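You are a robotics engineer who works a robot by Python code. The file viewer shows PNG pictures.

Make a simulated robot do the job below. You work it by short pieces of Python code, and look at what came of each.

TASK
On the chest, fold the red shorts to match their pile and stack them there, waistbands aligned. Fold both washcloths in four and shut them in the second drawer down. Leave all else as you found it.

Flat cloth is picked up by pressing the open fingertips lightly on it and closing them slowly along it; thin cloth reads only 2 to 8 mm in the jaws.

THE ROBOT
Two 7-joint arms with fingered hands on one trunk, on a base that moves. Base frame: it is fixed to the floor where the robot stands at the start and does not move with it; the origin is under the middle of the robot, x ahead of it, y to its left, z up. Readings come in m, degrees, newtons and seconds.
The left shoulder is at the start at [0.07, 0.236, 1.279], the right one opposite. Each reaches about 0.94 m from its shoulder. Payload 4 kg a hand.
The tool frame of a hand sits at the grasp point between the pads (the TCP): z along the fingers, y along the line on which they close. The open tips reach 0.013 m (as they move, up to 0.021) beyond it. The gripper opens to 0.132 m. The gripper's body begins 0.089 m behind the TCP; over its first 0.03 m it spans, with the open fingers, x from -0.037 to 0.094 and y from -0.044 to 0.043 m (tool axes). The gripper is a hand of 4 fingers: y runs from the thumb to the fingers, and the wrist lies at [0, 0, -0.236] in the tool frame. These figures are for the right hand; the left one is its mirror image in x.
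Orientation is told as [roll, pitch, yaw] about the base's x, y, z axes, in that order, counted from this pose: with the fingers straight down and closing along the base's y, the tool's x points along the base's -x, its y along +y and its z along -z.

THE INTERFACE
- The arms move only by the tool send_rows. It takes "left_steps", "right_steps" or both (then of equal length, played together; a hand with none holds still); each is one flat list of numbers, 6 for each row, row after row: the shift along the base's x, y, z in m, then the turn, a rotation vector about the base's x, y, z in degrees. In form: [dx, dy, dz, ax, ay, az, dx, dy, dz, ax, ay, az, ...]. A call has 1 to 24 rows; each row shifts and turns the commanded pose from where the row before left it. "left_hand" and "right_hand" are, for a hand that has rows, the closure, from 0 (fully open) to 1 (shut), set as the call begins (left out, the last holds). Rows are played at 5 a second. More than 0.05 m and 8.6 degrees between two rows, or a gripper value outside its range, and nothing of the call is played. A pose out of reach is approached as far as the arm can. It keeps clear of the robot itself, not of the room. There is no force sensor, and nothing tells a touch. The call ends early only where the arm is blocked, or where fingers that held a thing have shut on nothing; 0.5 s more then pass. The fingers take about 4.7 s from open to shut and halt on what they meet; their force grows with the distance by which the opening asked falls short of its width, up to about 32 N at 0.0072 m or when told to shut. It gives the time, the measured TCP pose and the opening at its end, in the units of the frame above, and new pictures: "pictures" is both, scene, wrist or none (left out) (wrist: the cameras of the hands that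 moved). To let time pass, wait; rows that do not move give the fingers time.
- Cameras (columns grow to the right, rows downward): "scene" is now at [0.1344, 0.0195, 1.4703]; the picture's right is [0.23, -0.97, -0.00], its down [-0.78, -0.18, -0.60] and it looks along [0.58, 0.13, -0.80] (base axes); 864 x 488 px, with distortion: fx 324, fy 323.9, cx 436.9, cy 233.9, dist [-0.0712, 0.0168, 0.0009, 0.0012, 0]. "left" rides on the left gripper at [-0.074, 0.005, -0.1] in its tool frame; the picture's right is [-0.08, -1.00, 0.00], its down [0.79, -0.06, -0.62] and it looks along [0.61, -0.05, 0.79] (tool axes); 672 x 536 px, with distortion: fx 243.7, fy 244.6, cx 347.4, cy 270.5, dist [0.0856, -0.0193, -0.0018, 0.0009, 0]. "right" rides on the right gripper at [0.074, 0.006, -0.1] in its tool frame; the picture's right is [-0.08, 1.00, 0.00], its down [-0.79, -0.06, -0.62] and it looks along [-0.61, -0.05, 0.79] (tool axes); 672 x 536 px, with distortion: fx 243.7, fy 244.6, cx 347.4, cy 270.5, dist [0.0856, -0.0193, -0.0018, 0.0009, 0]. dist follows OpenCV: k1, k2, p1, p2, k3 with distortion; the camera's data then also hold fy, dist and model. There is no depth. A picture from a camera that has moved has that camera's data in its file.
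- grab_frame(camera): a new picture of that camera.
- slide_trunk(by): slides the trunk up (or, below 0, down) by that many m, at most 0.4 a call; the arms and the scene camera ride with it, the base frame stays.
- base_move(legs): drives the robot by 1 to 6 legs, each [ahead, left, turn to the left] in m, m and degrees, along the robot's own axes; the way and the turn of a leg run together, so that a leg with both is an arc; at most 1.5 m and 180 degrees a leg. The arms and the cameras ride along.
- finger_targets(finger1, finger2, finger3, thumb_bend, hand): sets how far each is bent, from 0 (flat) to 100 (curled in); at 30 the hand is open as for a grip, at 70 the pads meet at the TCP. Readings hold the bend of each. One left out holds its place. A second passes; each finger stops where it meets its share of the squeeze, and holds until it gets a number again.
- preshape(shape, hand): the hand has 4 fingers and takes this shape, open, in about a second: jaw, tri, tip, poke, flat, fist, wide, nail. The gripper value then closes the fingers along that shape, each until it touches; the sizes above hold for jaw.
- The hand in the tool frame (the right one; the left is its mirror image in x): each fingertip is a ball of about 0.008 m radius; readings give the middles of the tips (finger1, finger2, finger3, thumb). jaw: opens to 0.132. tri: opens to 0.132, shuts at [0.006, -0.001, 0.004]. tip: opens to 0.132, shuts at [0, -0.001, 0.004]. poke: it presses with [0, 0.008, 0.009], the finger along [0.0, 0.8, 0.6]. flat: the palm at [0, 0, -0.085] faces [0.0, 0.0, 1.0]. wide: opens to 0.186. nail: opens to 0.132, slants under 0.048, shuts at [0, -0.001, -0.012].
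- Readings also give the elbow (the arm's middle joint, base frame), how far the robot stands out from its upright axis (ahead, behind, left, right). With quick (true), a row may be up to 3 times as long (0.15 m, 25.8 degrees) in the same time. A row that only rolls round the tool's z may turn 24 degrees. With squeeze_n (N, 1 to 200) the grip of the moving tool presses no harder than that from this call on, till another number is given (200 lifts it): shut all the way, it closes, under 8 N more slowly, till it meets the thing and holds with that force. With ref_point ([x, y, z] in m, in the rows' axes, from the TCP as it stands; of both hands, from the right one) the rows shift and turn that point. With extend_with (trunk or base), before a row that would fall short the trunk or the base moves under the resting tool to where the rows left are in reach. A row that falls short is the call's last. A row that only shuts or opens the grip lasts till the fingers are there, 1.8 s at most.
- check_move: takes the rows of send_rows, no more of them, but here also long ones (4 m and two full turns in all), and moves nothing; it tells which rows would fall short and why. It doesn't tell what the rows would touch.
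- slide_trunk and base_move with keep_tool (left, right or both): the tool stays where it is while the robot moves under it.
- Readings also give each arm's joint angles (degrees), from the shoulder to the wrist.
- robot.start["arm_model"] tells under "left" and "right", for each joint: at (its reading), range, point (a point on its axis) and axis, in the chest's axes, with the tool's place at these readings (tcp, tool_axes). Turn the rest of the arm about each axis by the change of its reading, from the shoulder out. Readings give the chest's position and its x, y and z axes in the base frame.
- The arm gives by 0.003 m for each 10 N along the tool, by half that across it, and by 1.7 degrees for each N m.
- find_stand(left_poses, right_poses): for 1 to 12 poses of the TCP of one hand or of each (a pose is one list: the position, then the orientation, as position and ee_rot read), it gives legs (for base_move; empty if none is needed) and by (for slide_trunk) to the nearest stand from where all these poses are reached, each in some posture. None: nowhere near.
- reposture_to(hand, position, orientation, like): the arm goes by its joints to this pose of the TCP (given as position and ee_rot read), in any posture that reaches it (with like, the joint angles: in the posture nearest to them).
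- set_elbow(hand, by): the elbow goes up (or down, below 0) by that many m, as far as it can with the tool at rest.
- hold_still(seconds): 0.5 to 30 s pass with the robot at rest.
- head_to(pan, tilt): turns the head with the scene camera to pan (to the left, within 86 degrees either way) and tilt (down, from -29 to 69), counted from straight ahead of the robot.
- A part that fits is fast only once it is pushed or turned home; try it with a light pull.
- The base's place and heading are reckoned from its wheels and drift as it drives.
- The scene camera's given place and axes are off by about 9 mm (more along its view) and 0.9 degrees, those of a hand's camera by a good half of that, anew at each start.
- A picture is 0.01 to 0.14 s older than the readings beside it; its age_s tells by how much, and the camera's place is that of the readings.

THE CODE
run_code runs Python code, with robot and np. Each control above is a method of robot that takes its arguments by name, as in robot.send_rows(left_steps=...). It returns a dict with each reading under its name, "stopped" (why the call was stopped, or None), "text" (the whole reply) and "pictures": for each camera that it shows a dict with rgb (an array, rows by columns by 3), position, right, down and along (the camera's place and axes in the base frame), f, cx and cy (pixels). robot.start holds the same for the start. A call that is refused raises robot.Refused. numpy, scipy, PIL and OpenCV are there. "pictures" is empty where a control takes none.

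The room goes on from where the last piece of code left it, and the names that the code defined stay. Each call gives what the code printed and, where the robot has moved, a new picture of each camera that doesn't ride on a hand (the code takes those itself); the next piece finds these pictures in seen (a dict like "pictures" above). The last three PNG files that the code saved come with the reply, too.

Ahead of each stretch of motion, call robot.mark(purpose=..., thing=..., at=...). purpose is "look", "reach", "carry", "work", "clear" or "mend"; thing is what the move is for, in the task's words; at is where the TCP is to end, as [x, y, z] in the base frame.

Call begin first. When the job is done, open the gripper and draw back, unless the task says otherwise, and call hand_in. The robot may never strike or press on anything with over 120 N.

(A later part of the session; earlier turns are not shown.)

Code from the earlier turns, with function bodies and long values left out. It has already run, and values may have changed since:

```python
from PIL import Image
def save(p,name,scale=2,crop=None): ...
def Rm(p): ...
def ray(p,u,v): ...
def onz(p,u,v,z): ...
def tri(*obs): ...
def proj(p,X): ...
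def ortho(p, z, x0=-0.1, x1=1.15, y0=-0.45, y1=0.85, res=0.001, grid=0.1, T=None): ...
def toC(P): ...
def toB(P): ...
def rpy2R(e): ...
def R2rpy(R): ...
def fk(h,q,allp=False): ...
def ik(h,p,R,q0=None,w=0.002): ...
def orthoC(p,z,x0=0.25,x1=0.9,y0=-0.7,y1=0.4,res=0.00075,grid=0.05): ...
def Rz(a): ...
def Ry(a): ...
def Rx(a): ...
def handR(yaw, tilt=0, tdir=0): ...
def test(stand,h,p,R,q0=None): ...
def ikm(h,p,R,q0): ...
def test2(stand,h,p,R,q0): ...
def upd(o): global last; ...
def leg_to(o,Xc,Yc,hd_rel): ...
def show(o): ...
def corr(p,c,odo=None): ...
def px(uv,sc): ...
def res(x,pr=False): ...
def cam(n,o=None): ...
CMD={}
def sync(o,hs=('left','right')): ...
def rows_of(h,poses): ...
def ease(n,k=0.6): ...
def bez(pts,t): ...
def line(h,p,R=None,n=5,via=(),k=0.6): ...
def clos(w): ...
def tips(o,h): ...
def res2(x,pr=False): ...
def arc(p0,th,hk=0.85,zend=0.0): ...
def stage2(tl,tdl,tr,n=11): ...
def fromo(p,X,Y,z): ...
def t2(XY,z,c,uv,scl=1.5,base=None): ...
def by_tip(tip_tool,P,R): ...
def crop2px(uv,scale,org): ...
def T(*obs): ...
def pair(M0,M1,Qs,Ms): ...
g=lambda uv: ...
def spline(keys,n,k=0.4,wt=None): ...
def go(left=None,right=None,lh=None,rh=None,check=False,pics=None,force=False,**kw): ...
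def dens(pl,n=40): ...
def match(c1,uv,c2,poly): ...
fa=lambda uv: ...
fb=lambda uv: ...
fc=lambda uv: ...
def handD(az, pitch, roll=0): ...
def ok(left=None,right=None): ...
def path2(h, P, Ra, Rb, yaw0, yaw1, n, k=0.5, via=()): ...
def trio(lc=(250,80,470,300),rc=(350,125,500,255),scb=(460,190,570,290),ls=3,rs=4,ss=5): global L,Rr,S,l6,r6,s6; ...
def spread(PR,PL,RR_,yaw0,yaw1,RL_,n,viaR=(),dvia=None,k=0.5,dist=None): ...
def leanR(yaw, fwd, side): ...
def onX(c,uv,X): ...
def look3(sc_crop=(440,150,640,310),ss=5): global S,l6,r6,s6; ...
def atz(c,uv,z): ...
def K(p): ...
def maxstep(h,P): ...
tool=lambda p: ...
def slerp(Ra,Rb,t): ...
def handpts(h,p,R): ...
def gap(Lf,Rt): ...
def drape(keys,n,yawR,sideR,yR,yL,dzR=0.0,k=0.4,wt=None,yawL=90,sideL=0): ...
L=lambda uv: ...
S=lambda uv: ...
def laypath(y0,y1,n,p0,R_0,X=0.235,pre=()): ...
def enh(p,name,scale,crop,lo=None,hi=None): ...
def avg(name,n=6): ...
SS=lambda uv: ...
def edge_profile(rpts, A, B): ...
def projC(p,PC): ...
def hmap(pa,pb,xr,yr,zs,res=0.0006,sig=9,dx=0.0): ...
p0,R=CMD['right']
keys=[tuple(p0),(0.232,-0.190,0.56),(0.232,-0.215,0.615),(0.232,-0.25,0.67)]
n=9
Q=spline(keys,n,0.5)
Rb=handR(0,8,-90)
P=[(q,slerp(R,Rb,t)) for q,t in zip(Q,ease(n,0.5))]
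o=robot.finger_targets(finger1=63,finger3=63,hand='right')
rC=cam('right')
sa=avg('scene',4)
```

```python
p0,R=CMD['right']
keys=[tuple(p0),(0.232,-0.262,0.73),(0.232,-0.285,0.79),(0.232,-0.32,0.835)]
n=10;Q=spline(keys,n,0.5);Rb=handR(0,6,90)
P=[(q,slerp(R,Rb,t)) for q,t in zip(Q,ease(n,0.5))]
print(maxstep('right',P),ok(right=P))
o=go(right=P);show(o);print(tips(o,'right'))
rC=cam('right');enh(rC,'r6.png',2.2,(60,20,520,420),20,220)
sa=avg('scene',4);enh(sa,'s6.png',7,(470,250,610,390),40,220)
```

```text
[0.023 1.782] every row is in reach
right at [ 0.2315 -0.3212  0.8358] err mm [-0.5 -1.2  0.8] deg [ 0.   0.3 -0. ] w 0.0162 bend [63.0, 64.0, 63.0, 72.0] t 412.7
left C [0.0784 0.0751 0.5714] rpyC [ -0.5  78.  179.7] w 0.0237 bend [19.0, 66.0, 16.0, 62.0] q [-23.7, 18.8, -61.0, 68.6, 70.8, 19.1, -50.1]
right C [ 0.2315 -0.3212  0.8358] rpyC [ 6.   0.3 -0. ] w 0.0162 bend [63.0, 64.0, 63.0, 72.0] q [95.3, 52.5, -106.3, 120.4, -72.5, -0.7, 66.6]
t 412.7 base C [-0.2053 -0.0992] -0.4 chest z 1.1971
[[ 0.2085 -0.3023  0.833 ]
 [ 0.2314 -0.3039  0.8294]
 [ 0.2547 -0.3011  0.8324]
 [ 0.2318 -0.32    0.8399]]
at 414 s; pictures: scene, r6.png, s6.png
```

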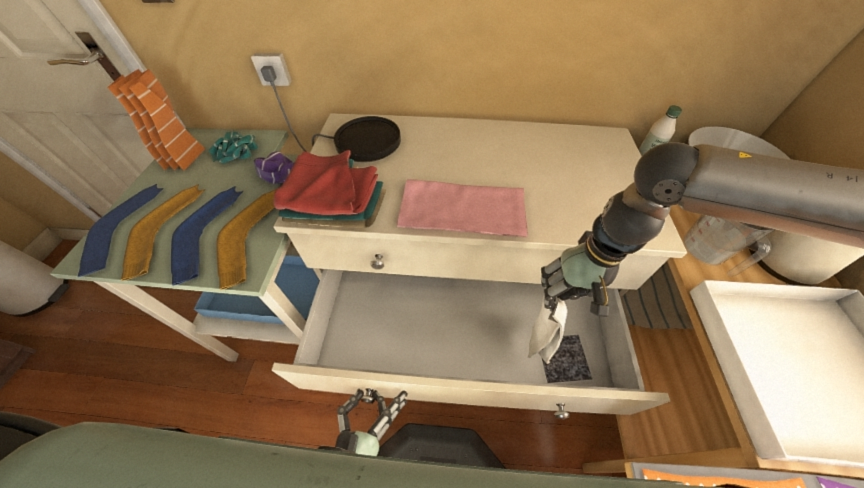

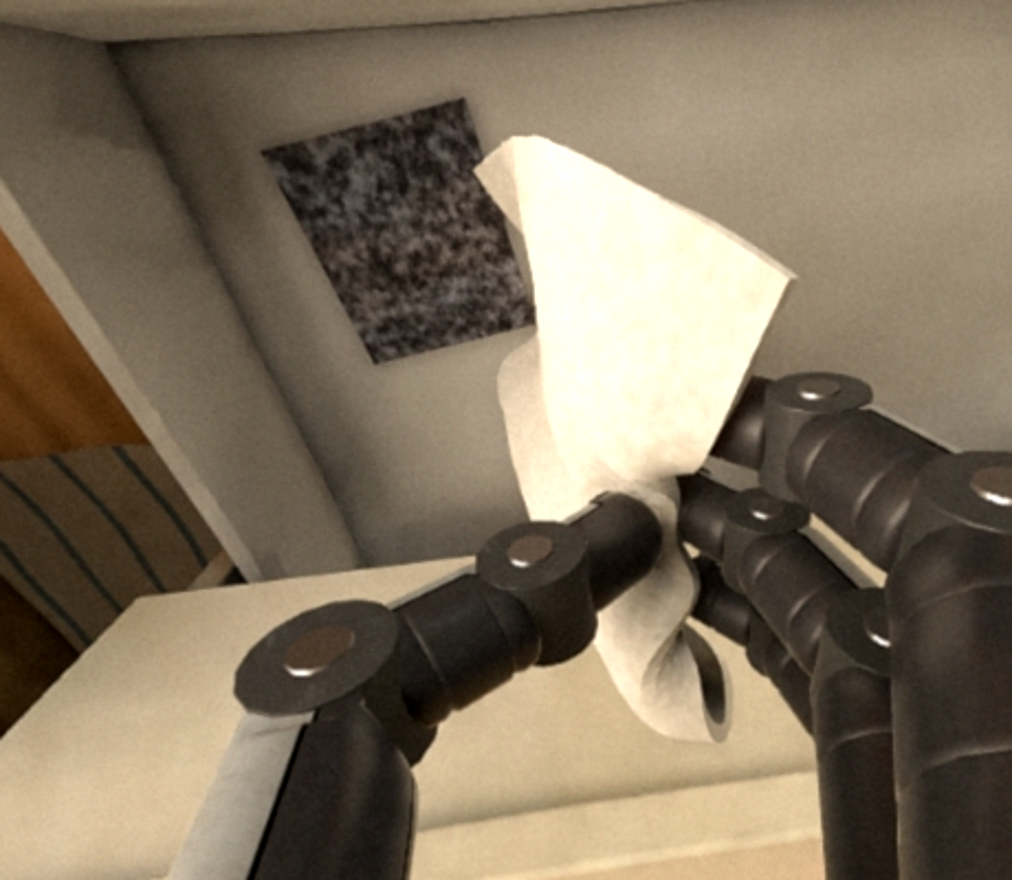

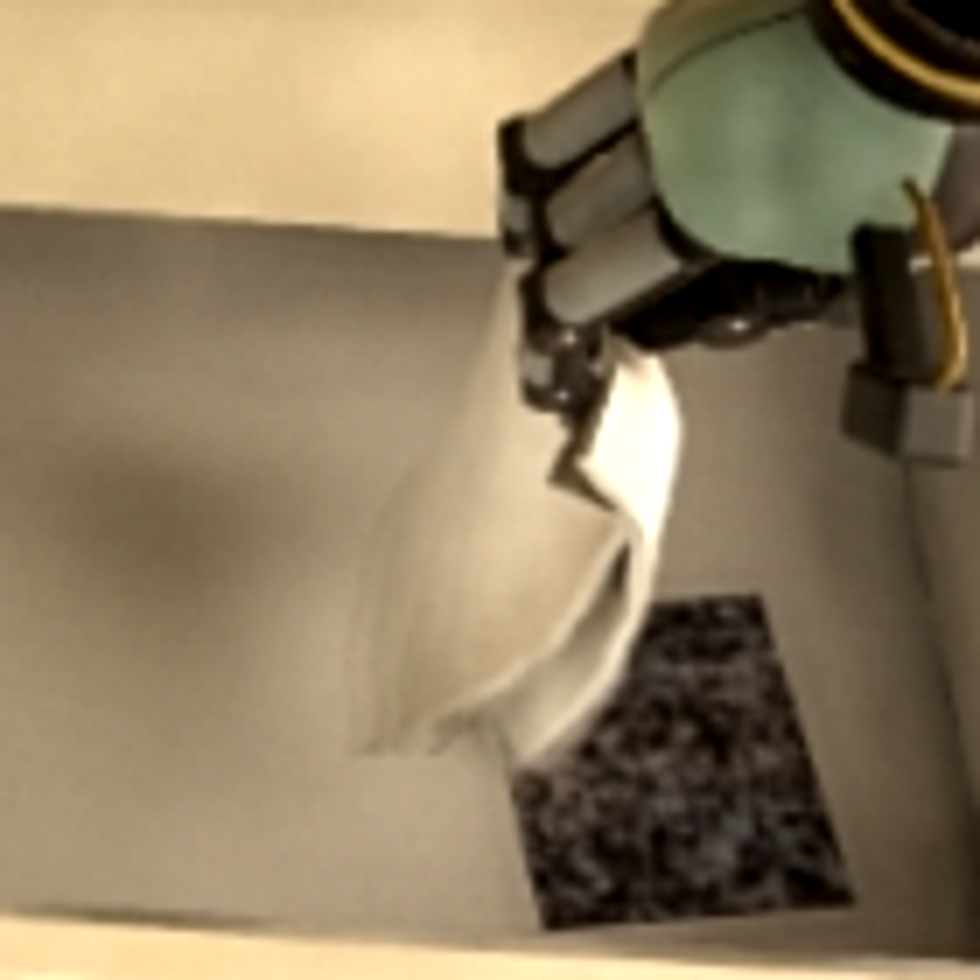

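```python
ps=[cam('scene') for _ in range(4)]
sheet=Image.new('RGB',(1000,1000))
for i,p in enumerate(ps):
    enh(p,'t.png',6.25,(510,290,590,370),50,225);sheet.paste(Image.open('t.png'),((i%2)*500,(i//2)*500))
sheet.save('a.png')
rC=cam('right');enh(rC,'r6.png',2.2,(60,20,520,420),20,240)
```

```text
at 418 s; pictures: t.png, a.png, r6.png
```

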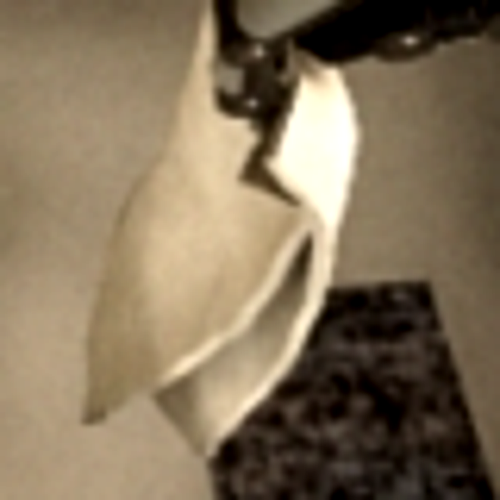

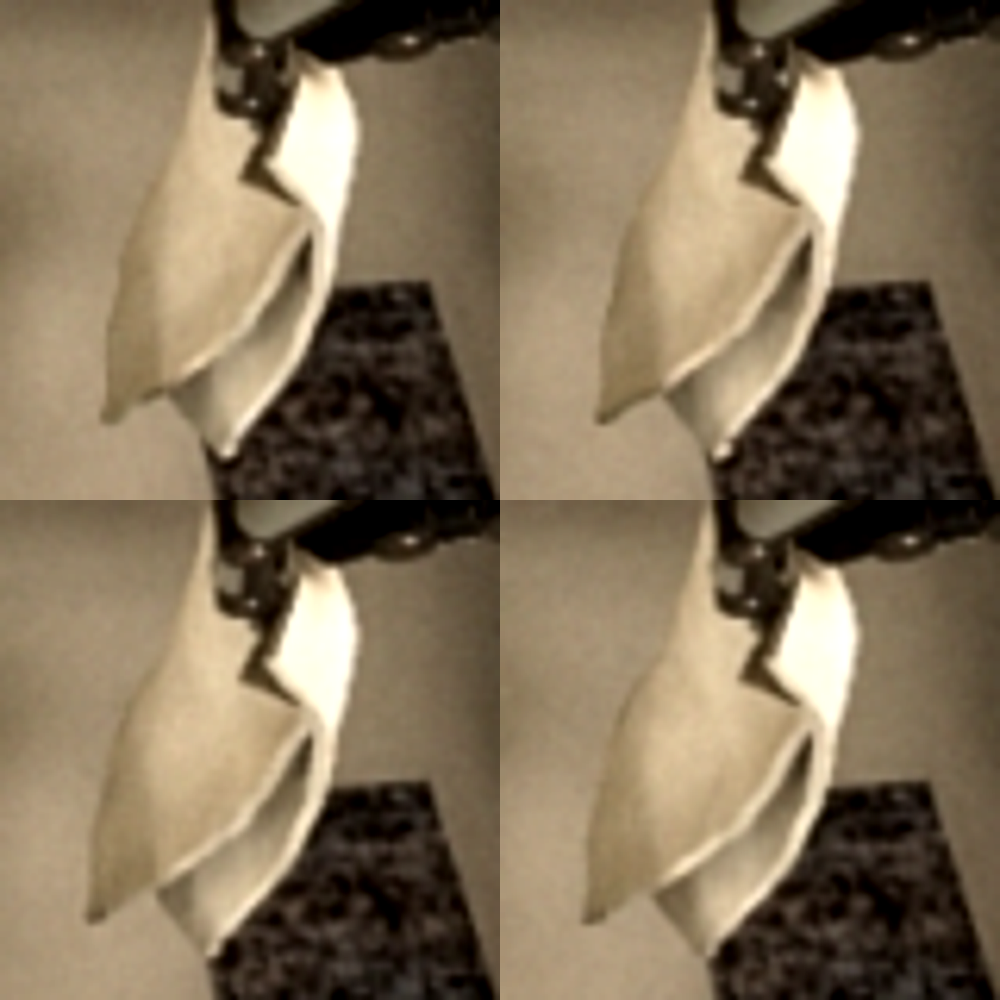

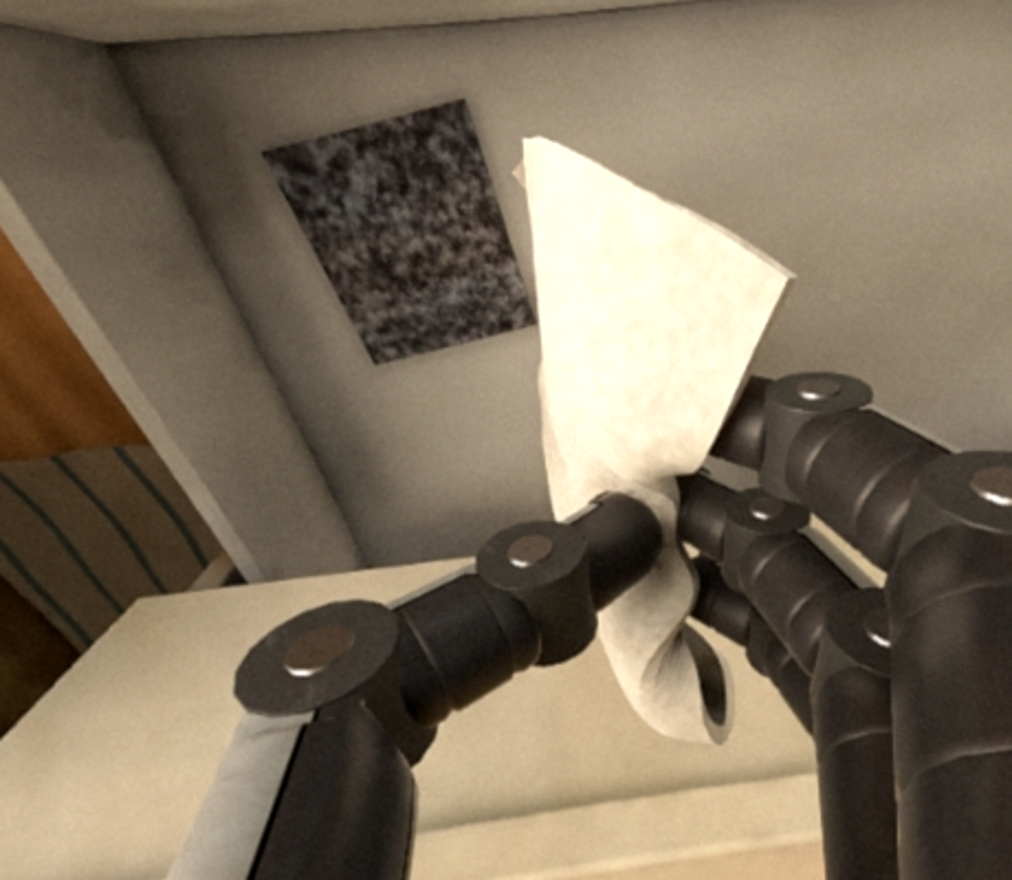

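```python
SS=lambda uv:crop2px(uv,6.25,(510,290))
for nm,uv in dict(inner=(97,420),outer=(218,457),cross=(163,390),far=(155,180),top=(243,178),split=(310,215)).items():
    print(nm,[atz(ps[1],SS(uv),z).tolist() for z in (0.55,0.57,0.62,0.7,0.8)])
RR=lambda uv:crop2px(uv,2.2,(60,20))
print(T((ps[3],SS((205,455))),(rC,RR((514,172)))))
print(T((ps[3],SS((268,165))),(rC,RR((790,277)))))
```

```text
inner [[0.199, -0.308, 0.55], [0.192, -0.303, 0.57], [0.176, -0.291, 0.62], [0.151, -0.271, 0.7], [0.119, -0.247, 0.8]]
outer [[0.187, -0.357, 0.55], [0.181, -0.351, 0.57], [0.165, -0.336, 0.62], [0.141, -0.311, 0.7], [0.11, -0.281, 0.8]]
cross [[0.213, -0.337, 0.55], [0.206, -0.331, 0.57], [0.19, -0.317, 0.62], [0.163, -0.295, 0.7], [0.129, -0.267, 0.8]]
far [[0.307, -0.342, 0.55], [0.298, -0.336, 0.57], [0.276, -0.322, 0.62], [0.24, -0.299, 0.7], [0.195, -0.271, 0.8]]
top [[0.311, -0.381, 0.55], [0.302, -0.375, 0.57], [0.279, -0.358, 0.62], [0.243, -0.332, 0.7], [0.198, -0.299, 0.8]]
split [[0.296, -0.409, 0.55], [0.287, -0.402, 0.57], [0.265, -0.384, 0.62], [0.231, -0.355, 0.7], [0.187, -0.318, 0.8]]
(array([ 0.1831, -0.3488,  0.5616]), [0.001, 0.001])
(array([ 0.1845, -0.2916,  0.8442]), [0.0016, 0.0016])
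at 418 s; pictures: none, as the robot has not moved
```

```python
p0,R=CMD['right']
P=line('right',np.array([0.232,-0.055,0.803]),R,n=14,via=[np.array([0.232,-0.14,0.835])],k=1.0)
print(maxstep('right',P),ok(right=P))
robot.mark(purpose='carry',thing='white washcloth',at=list(toB(P[-1][0])))
o=go(right=P);show(o)
ps=[cam('scene') for _ in range(4)]
sheet=Image.new('RGB',(1000,1000))
for i,p in enumerate(ps):
    enh(p,'t.png',6.25,(395,290,475,370),50,225);sheet.paste(Image.open('t.png'),((i%2)*500,(i//2)*500))
sheet.save('a.png')
rC=cam('right');enh(rC,'r6.png',2.2,(60,20,520,420),20,240)
```

```text
[0.031 0.   ] every row is in reach
right at [ 0.2323 -0.0554  0.8035] err mm [ 0.3 -0.4  0.5] deg [ 0.3 -0.  -0.1] w 0.0162 bend [63.0, 64.0, 63.0, 72.0] t 420.9
left C [0.0783 0.075  0.5714] rpyC [   0.    78.  -179.8] w 0.0237 bend [19.0, 66.0, 16.0, 62.0] q [-23.7, 18.5, -60.9, 68.1, 70.8, 19.3, -49.9]
right C [ 0.2323 -0.0554  0.8035] rpyC [ 6.3  0.  -0.1] w 0.0162 bend [63.0, 64.0, 63.0, 72.0] q [88.3, 9.3, -103.0, 100.6, -70.9, -4.2, 90.3]
t 420.9 base C [-0.2054 -0.0993] -0.4 chest z 1.1987
at 422 s; pictures: scene, t.png, a.png, r6.png
```

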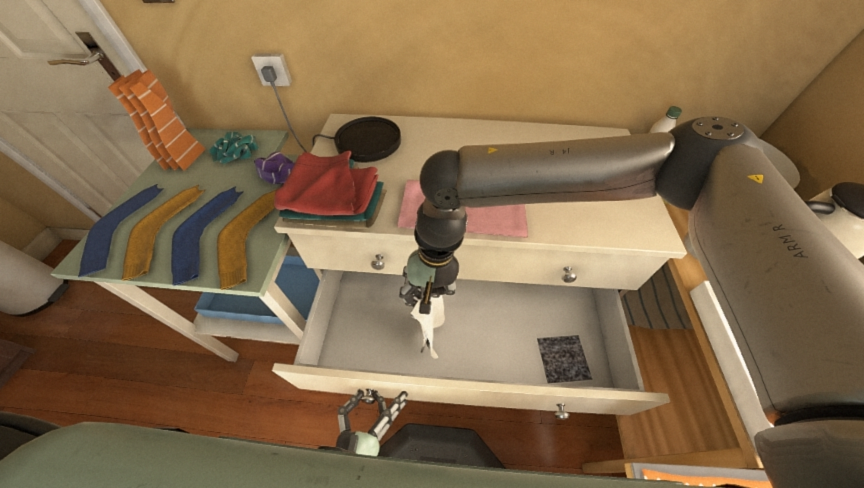

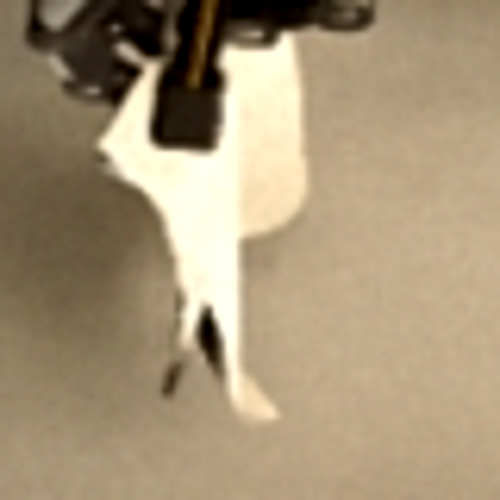

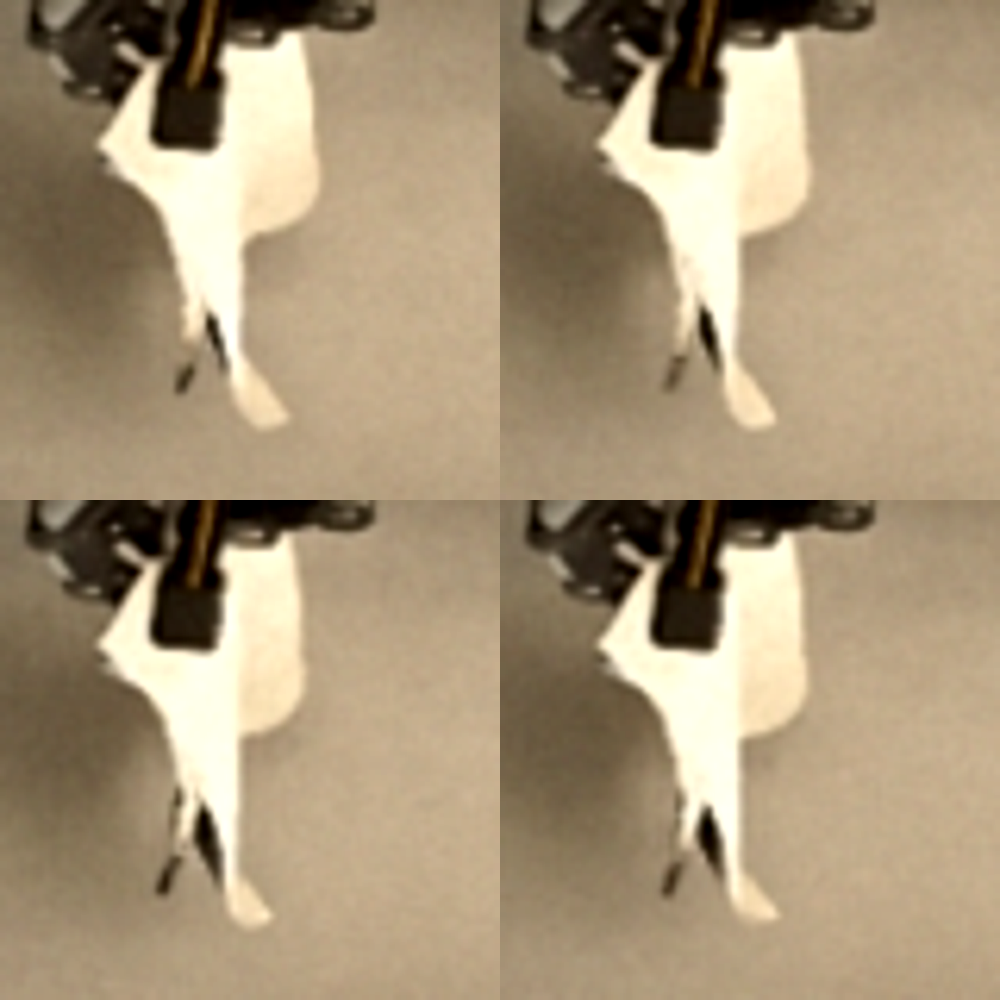

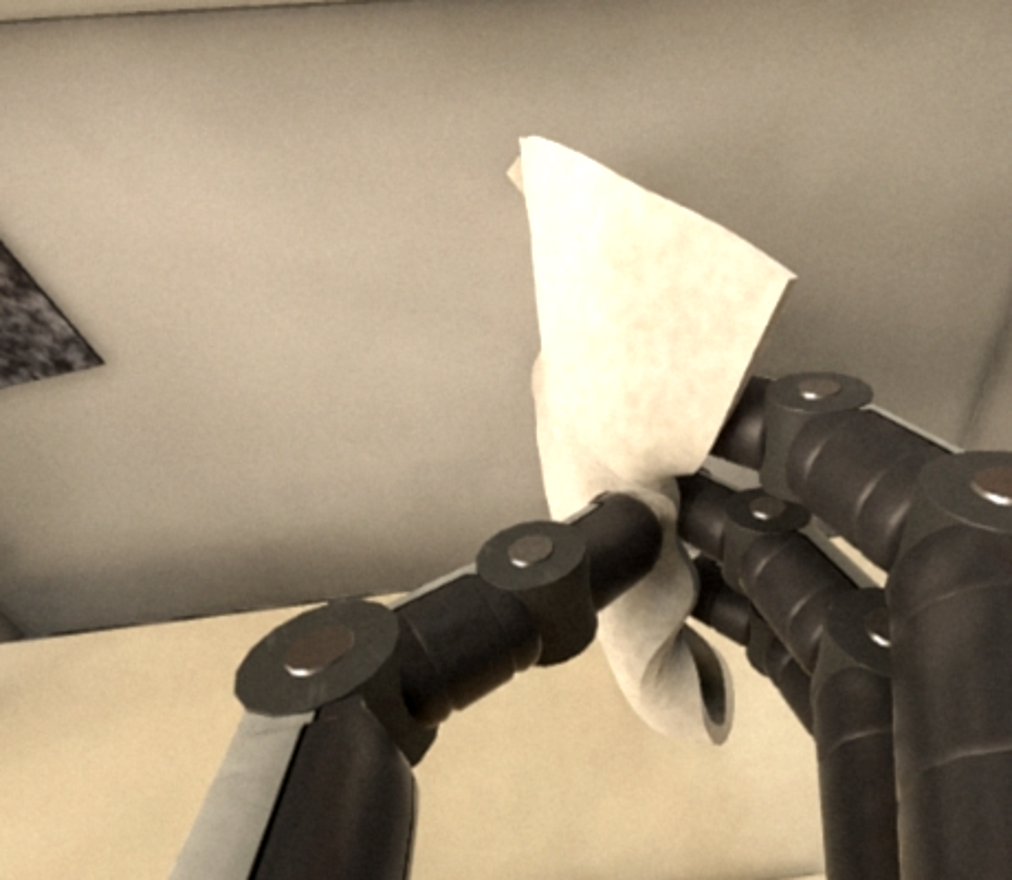

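```python
keys=[(0.232,-0.055,0.803,6),(0.232,-0.04,0.785,6),(0.232,0.01,0.773,8),(0.232,0.06,0.753,12),(0.232,0.10,0.716,18),(0.232,0.118,0.675,22)]
n=15
Q=spline(keys,n,0.4)
P=[(q[:3],handR(0,q[3],90)) for q in Q]
print(maxstep('right',P),ok(right=P))
robot.mark(purpose='work',thing='white washcloth',at=list(toB(P[-1][0])))
o=go(right=P);show(o)
sa=avg('scene',5);enh(sa,'s6.png',8,(320,275,445,390),50,215)
rC=cam('right');enh(rC,'r6.png',1.8,(0,0,560,440),20,220)
```

```text
[0.019 2.063] every row is in reach
right at [0.2319 0.1179 0.6747] err mm [-0.1 -0.1 -0.3] deg [-0.1  0.3  0. ] w 0.0158 bend [63.0, 64.0, 63.0, 73.0] t 425.8
left C [0.0782 0.0751 0.5714] rpyC [   0.1   78.  -179.8] w 0.0237 bend [19.0, 66.0, 16.0, 62.0] q [-23.8, 18.8, -61.0, 68.7, 70.8, 19.1, -50.2]
right C [0.2319 0.1179 0.6747] rpyC [21.9  0.3 -0. ] w 0.0158 bend [63.0, 64.0, 63.0, 73.0] q [71.0, -8.9, -110.0, 69.5, -46.1, -6.7, 75.5]
t 425.8 base C [-0.2053 -0.0992] -0.4 chest z 1.197
at 426 s; pictures: scene, s6.png, r6.png
```

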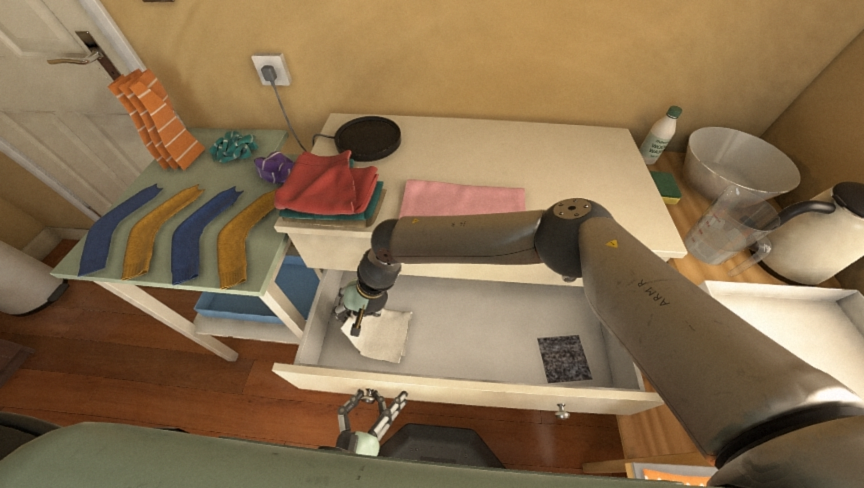

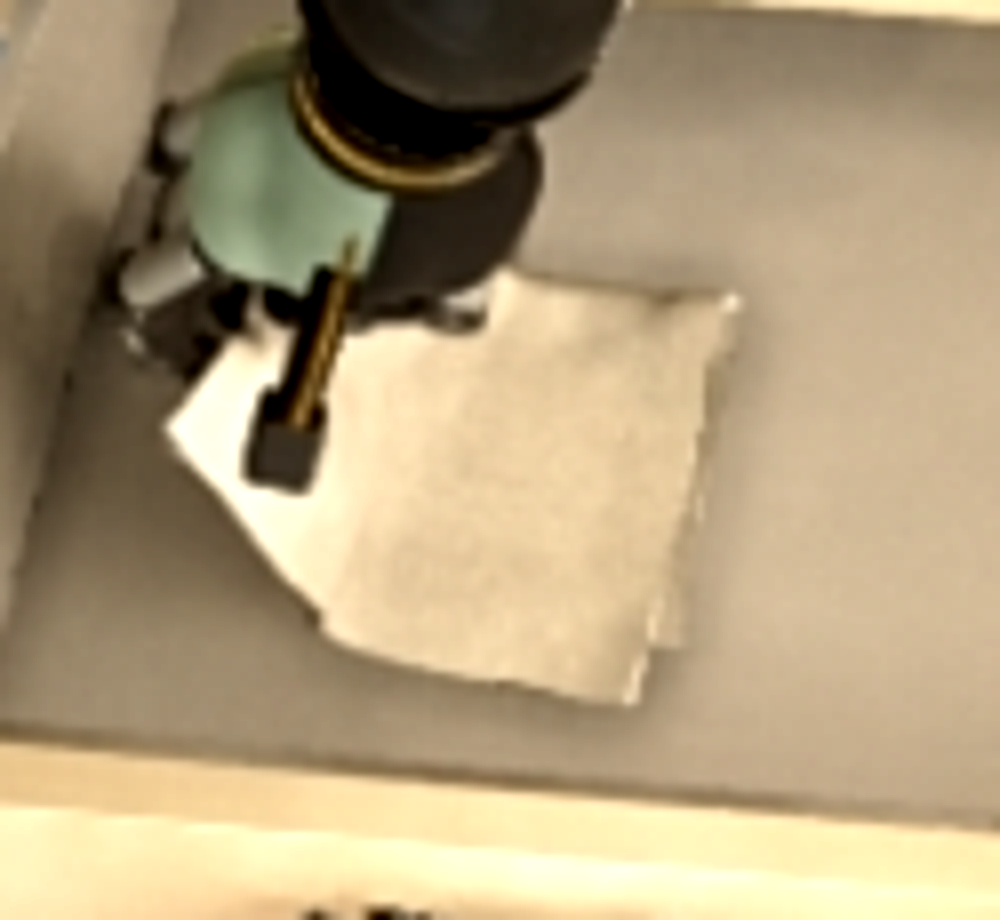

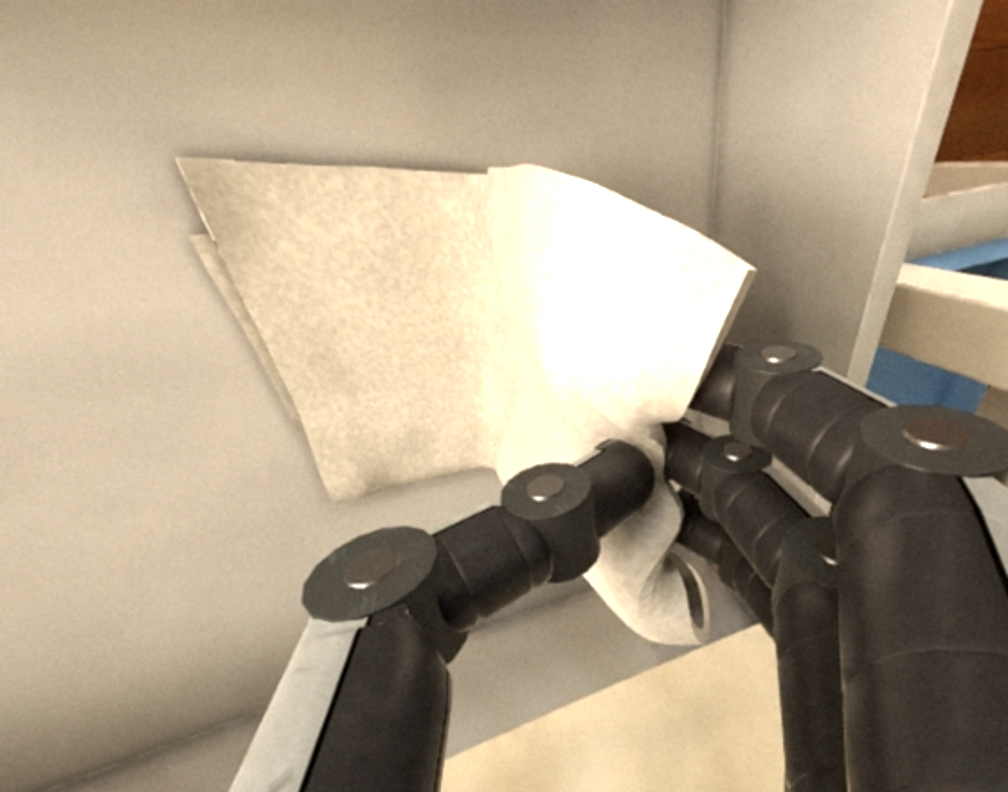

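```python
SS=lambda uv:crop2px(uv,8,(320,275));RR=lambda uv:crop2px(uv,1.8,(0,0))
for nm,a,b in [('outer',(632,706),(177,158)),('inner',(682,648),(190,237)),('far',(738,297),(335,502)),('topcorner',(165,428),(753,268))]:
    print(nm,T((sa,SS(a)),(rC,RR(b))),atz(rC,RR(b),0.515))
print(tips(last,'right'))
orthoC(rC,0.516,0.13,0.36,-0.06,0.2,res=0.0003).save('a.png')
```

```text
outer (array([0.1642, 0.0209, 0.5254]), [0.0002, 0.0002]) [0.164 0.018 0.515]
inner (array([0.1871, 0.0083, 0.5161]), [0.0002, 0.0002]) [0.187 0.008 0.515]
far (array([0.3093, 0.004 , 0.5276]), [0.0005, 0.0005]) [ 0.316 -0.001  0.515]
topcorner (array([0.1857, 0.1442, 0.6898]), [0.0016, 0.0016]) [0.235 0.27  0.515]
[[0.2089 0.1369 0.6772]
 [0.2318 0.1363 0.6732]
 [0.2551 0.1381 0.6769]
 [0.2321 0.1178 0.6799]]
at 426 s; pictures: a.png
```

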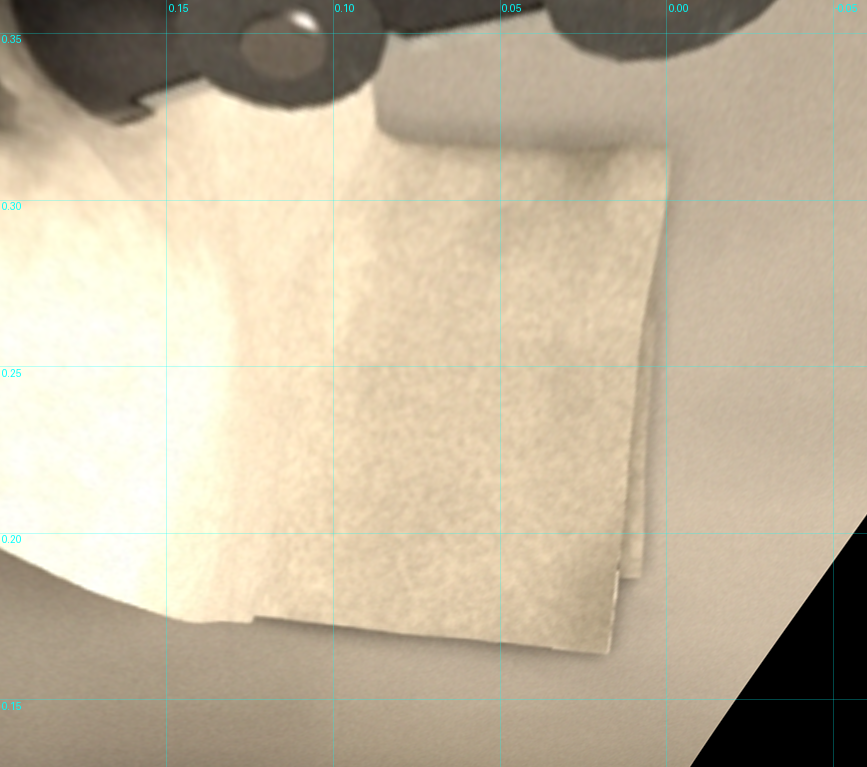

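```python
keys=[(0.232,0.118,0.675,22),(0.234,0.075,0.657,30),(0.237,0.042,0.62,37),(0.238,0.029,0.585,40)]
n=9
Q=spline(keys,n,0.5)
P=[(q[:3],handR(0,q[3],90)) for q in Q]
print(maxstep('right',P),ok(right=P))
robot.mark(purpose='work',thing='white washcloth',at=list(toB(np.array([0.238,0.025,0.536]))))
o=go(right=P);show(o)
sa=avg('scene',5);enh(sa,'s6.png',8,(330,275,455,390),50,215)
rC=cam('right');enh(rC,'r6.png',1.5,(0,0,672,536),20,200)
```

```text
[0.02  2.877] every row is in reach
right at [0.2375 0.029  0.5846] err mm [-0.5  0.  -0.4] deg [-0.1  0.  -0.1] w 0.0153 bend [63.0, 63.0, 63.0, 74.0] t 428.2
left C [0.0782 0.075  0.5714] rpyC [   0.    78.  -179.9] w 0.0237 bend [19.0, 66.0, 16.0, 62.0] q [-23.8, 18.9, -61.1, 68.8, 70.8, 19.0, -50.2]
right C [0.2375 0.029  0.5846] rpyC [39.9  0.  -0.1] w 0.0153 bend [63.0, 63.0, 63.0, 74.0] q [58.3, 11.2, -114.7, 71.7, -17.3, 1.8, 54.3]
t 428.2 base C [-0.2054 -0.0993] -0.4 chest z 1.1966
at 428 s; pictures: scene, s6.png, r6.png
```

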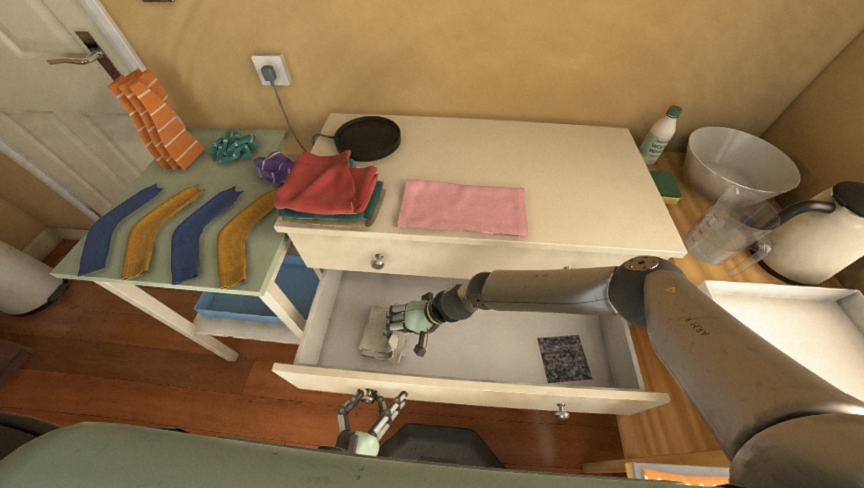

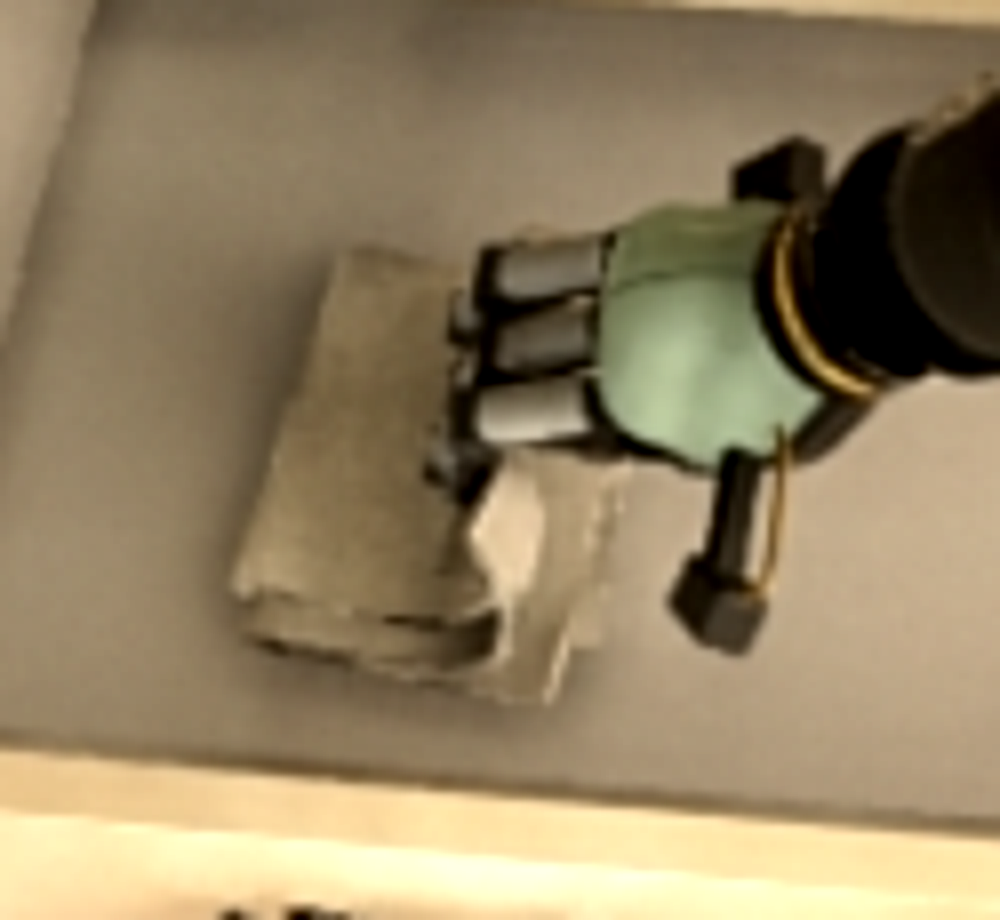

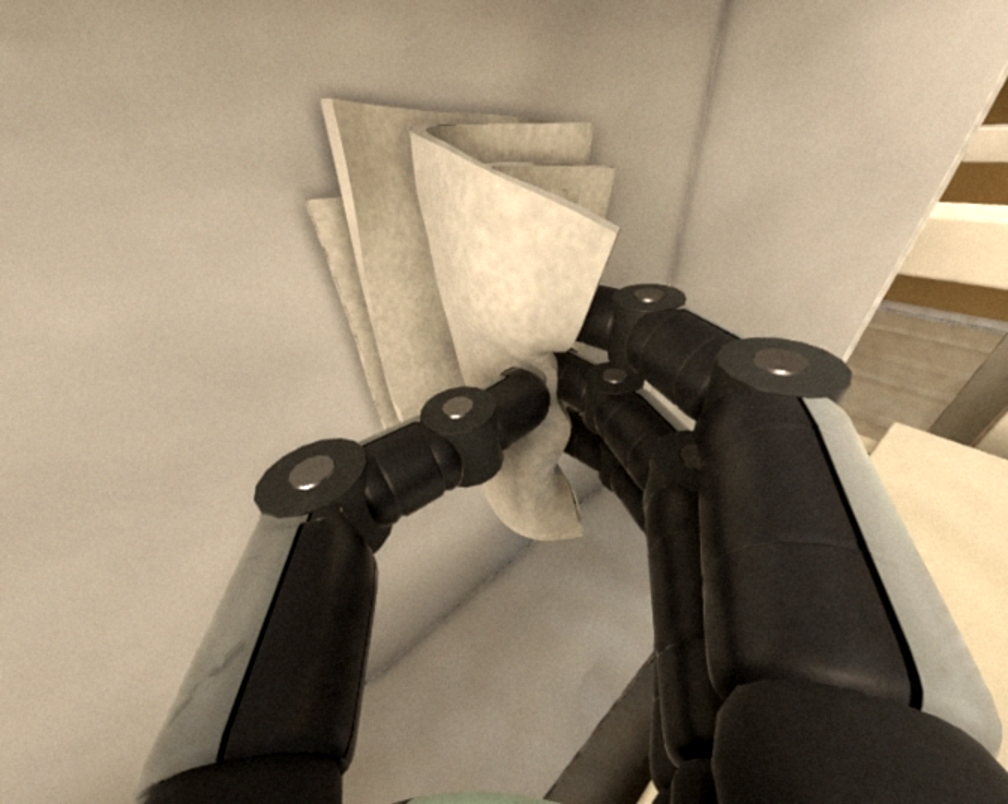

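```python
SS=lambda uv:crop2px(uv,8,(330,275));RR=g
enh(sa,'a.png',16,(352,325,412,370),70,200)
for nm,a,b in [('outer',(550,703),(324,99)),('inner',(600,645),(306,200)),('curl',(505,650),(412,130)),('topcorner',(472,530),(618,230)),('foldO',(245,635),(592,123)),('foldI',(233,590),(614,168))]:
    print(nm,T((sa,SS(a)),(rC,RR(b))))
print(tips(last,'right'))
```

```text
outer (array([0.1666, 0.0223, 0.5185]), [0.0001, 0.0001])
inner (array([0.1901, 0.0096, 0.5078]), [0.0002, 0.0002])
curl (array([0.1749, 0.0358, 0.5426]), [0.0008, 0.0008])
topcorner (array([0.1916, 0.0416, 0.6113]), [0.0004, 0.0004])
foldO (array([0.1783, 0.1269, 0.5264]), [0.0012, 0.0012])
foldI (array([0.1924, 0.1322, 0.535 ]), [0.0032, 0.0032])
[[0.2154 0.0478 0.5936]
 [0.2374 0.048  0.5885]
 [0.2607 0.0475 0.593 ]
 [0.2367 0.027  0.591 ]]
at 428 s; pictures: a.png
```

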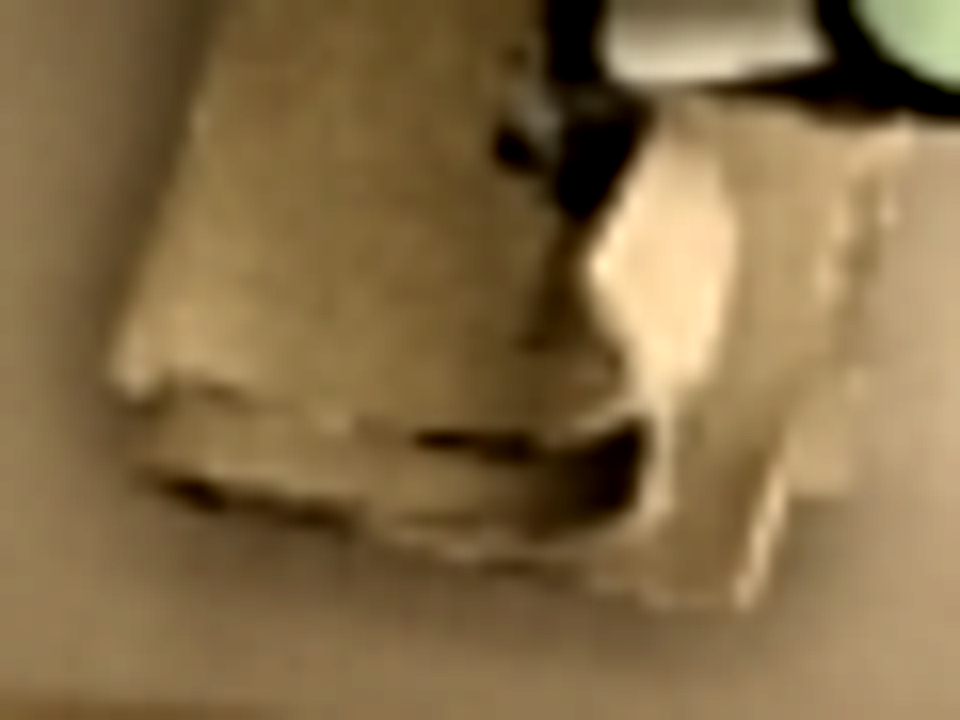

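```python
keys=[(0.238,0.029,0.585,40),(0.236,0.055,0.634,36),(0.236,0.10,0.664,30),(0.236,0.148,0.650,28)]
Q1=spline(keys,9,0.9)
keys=[(0.236,0.148,0.650,28),(0.237,0.105,0.630,33),(0.238,0.068,0.602,38),(0.239,0.05,0.578,40)]
Q2=spline(keys,8,0.9)
P=[(q[:3],handR(0,q[3],90)) for q in list(Q1)+[Q1[-1]]+list(Q2)]
print(maxstep('right',P),ok(right=P))
o=go(right=P);show(o)
sa=avg('scene',5);enh(sa,'s6.png',8,(330,275,455,390),50,215)
rC=cam('right');enh(rC,'r6.png',1.5,(0,0,672,536),20,200)
```

```text
[0.029 3.371] every row is in reach
right at [0.2384 0.049  0.5782] err mm [-0.6 -1.   0.2] deg [ 0.1 -0.1  0.2] w 0.0153 bend [63.0, 63.0, 63.0, 74.0] t 432.4
left C [0.0781 0.0751 0.5714] rpyC [   0.    78.  -179.9] w 0.0237 bend [19.0, 66.0, 16.0, 62.0] q [-23.8, 19.0, -61.1, 69.0, 70.8, 19.0, -50.3]
right C [0.2384 0.049  0.5782] rpyC [40.1 -0.1  0.2] w 0.0153 bend [63.0, 63.0, 63.0, 74.0] q [57.8, 7.5, -115.8, 67.8, -16.5, 2.9, 55.3]
t 432.4 base C [-0.2053 -0.0992] -0.4 chest z 1.1962
at 432 s; pictures: scene, s6.png, r6.png
```

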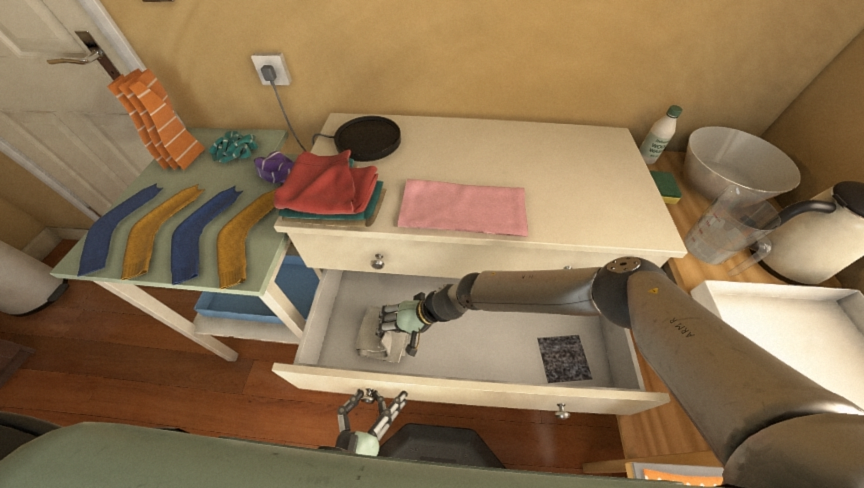

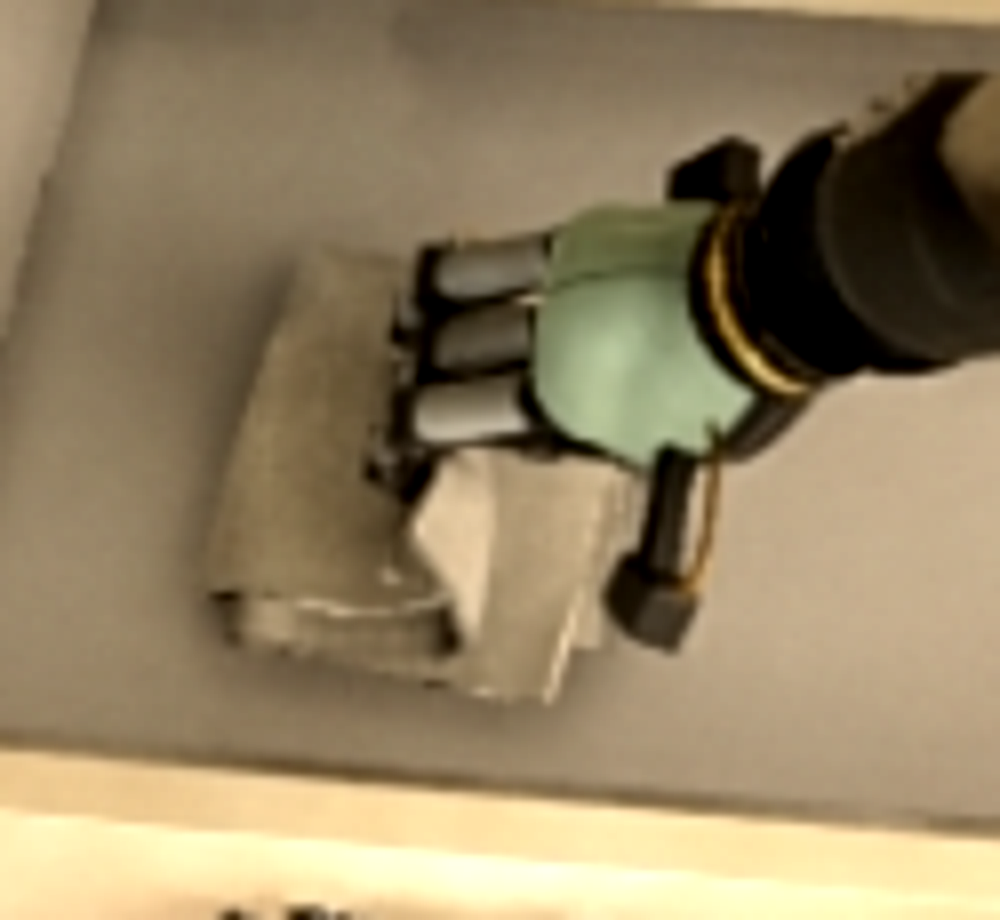

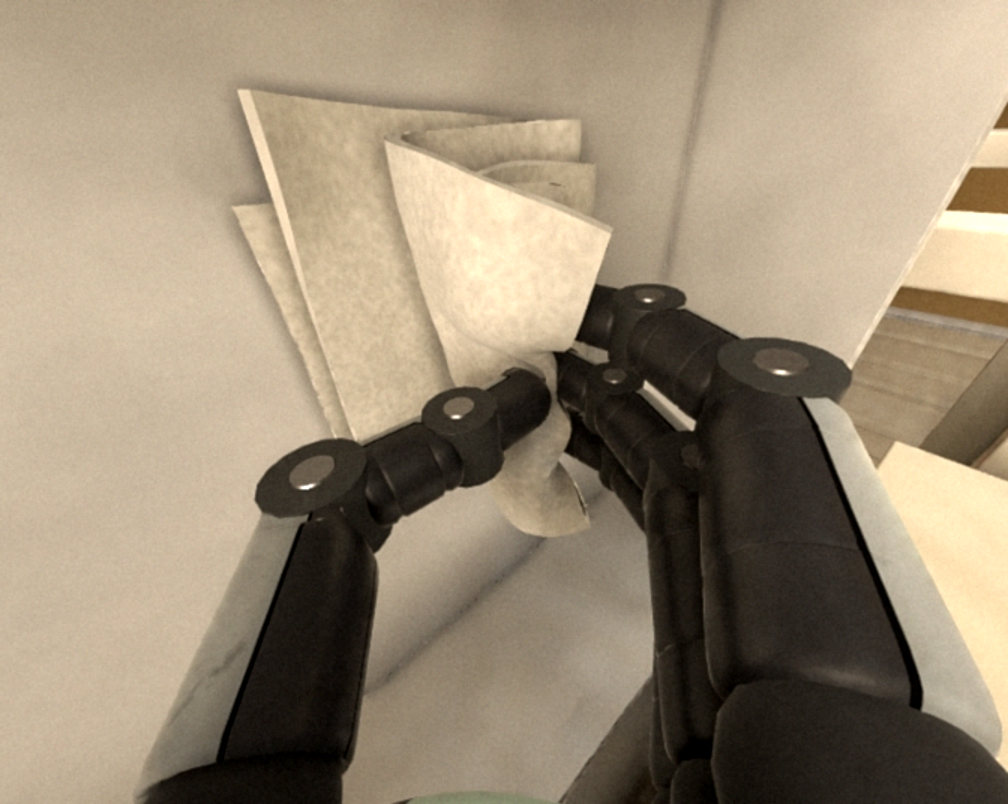

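```python
for nm,a,b in [('outer',(550,703),(242,90)),('inner',(600,645),(232,207)),('curl',(468,645),(387,139)),('topcorner',(412,528),(612,231)),('foldO',(228,638),(581,120)),('foldI',(207,590),(596,164))]:
    print(nm,T((sa,SS(a)),(rC,RR(b))),atz(rC,RR(b),0.53))
for uv in [(207,590),(222,480),(255,360),(300,255)]: print(atz(sa,SS(uv),0.525))
enh(sa,'a.png',14,(350,300,415,370),70,200)
```

```text
outer (array([0.1661, 0.0217, 0.5193]), [0.0005, 0.0005]) [0.167 0.019 0.53 ]
inner (array([0.1893, 0.0089, 0.5106]), [0.0006, 0.0006]) [0.187 0.006 0.53 ]
curl (array([0.1777, 0.0492, 0.5333]), [0.0012, 0.0012]) [0.177 0.05  0.53 ]
topcorner (array([0.1932, 0.0619, 0.6024]), [0.0003, 0.0003]) [0.221 0.154 0.53 ]
foldO (array([0.1769, 0.1323, 0.5266]), [0.0015, 0.0015]) [0.178 0.13  0.53 ]
foldI (array([0.1921, 0.1428, 0.5267]), [0.0015, 0.0015]) [0.193 0.14  0.53 ]
[0.191 0.143 0.525]
[0.229 0.146 0.525]
[0.274 0.144 0.525]
[0.315 0.137 0.525]
at 432 s; pictures: a.png
```

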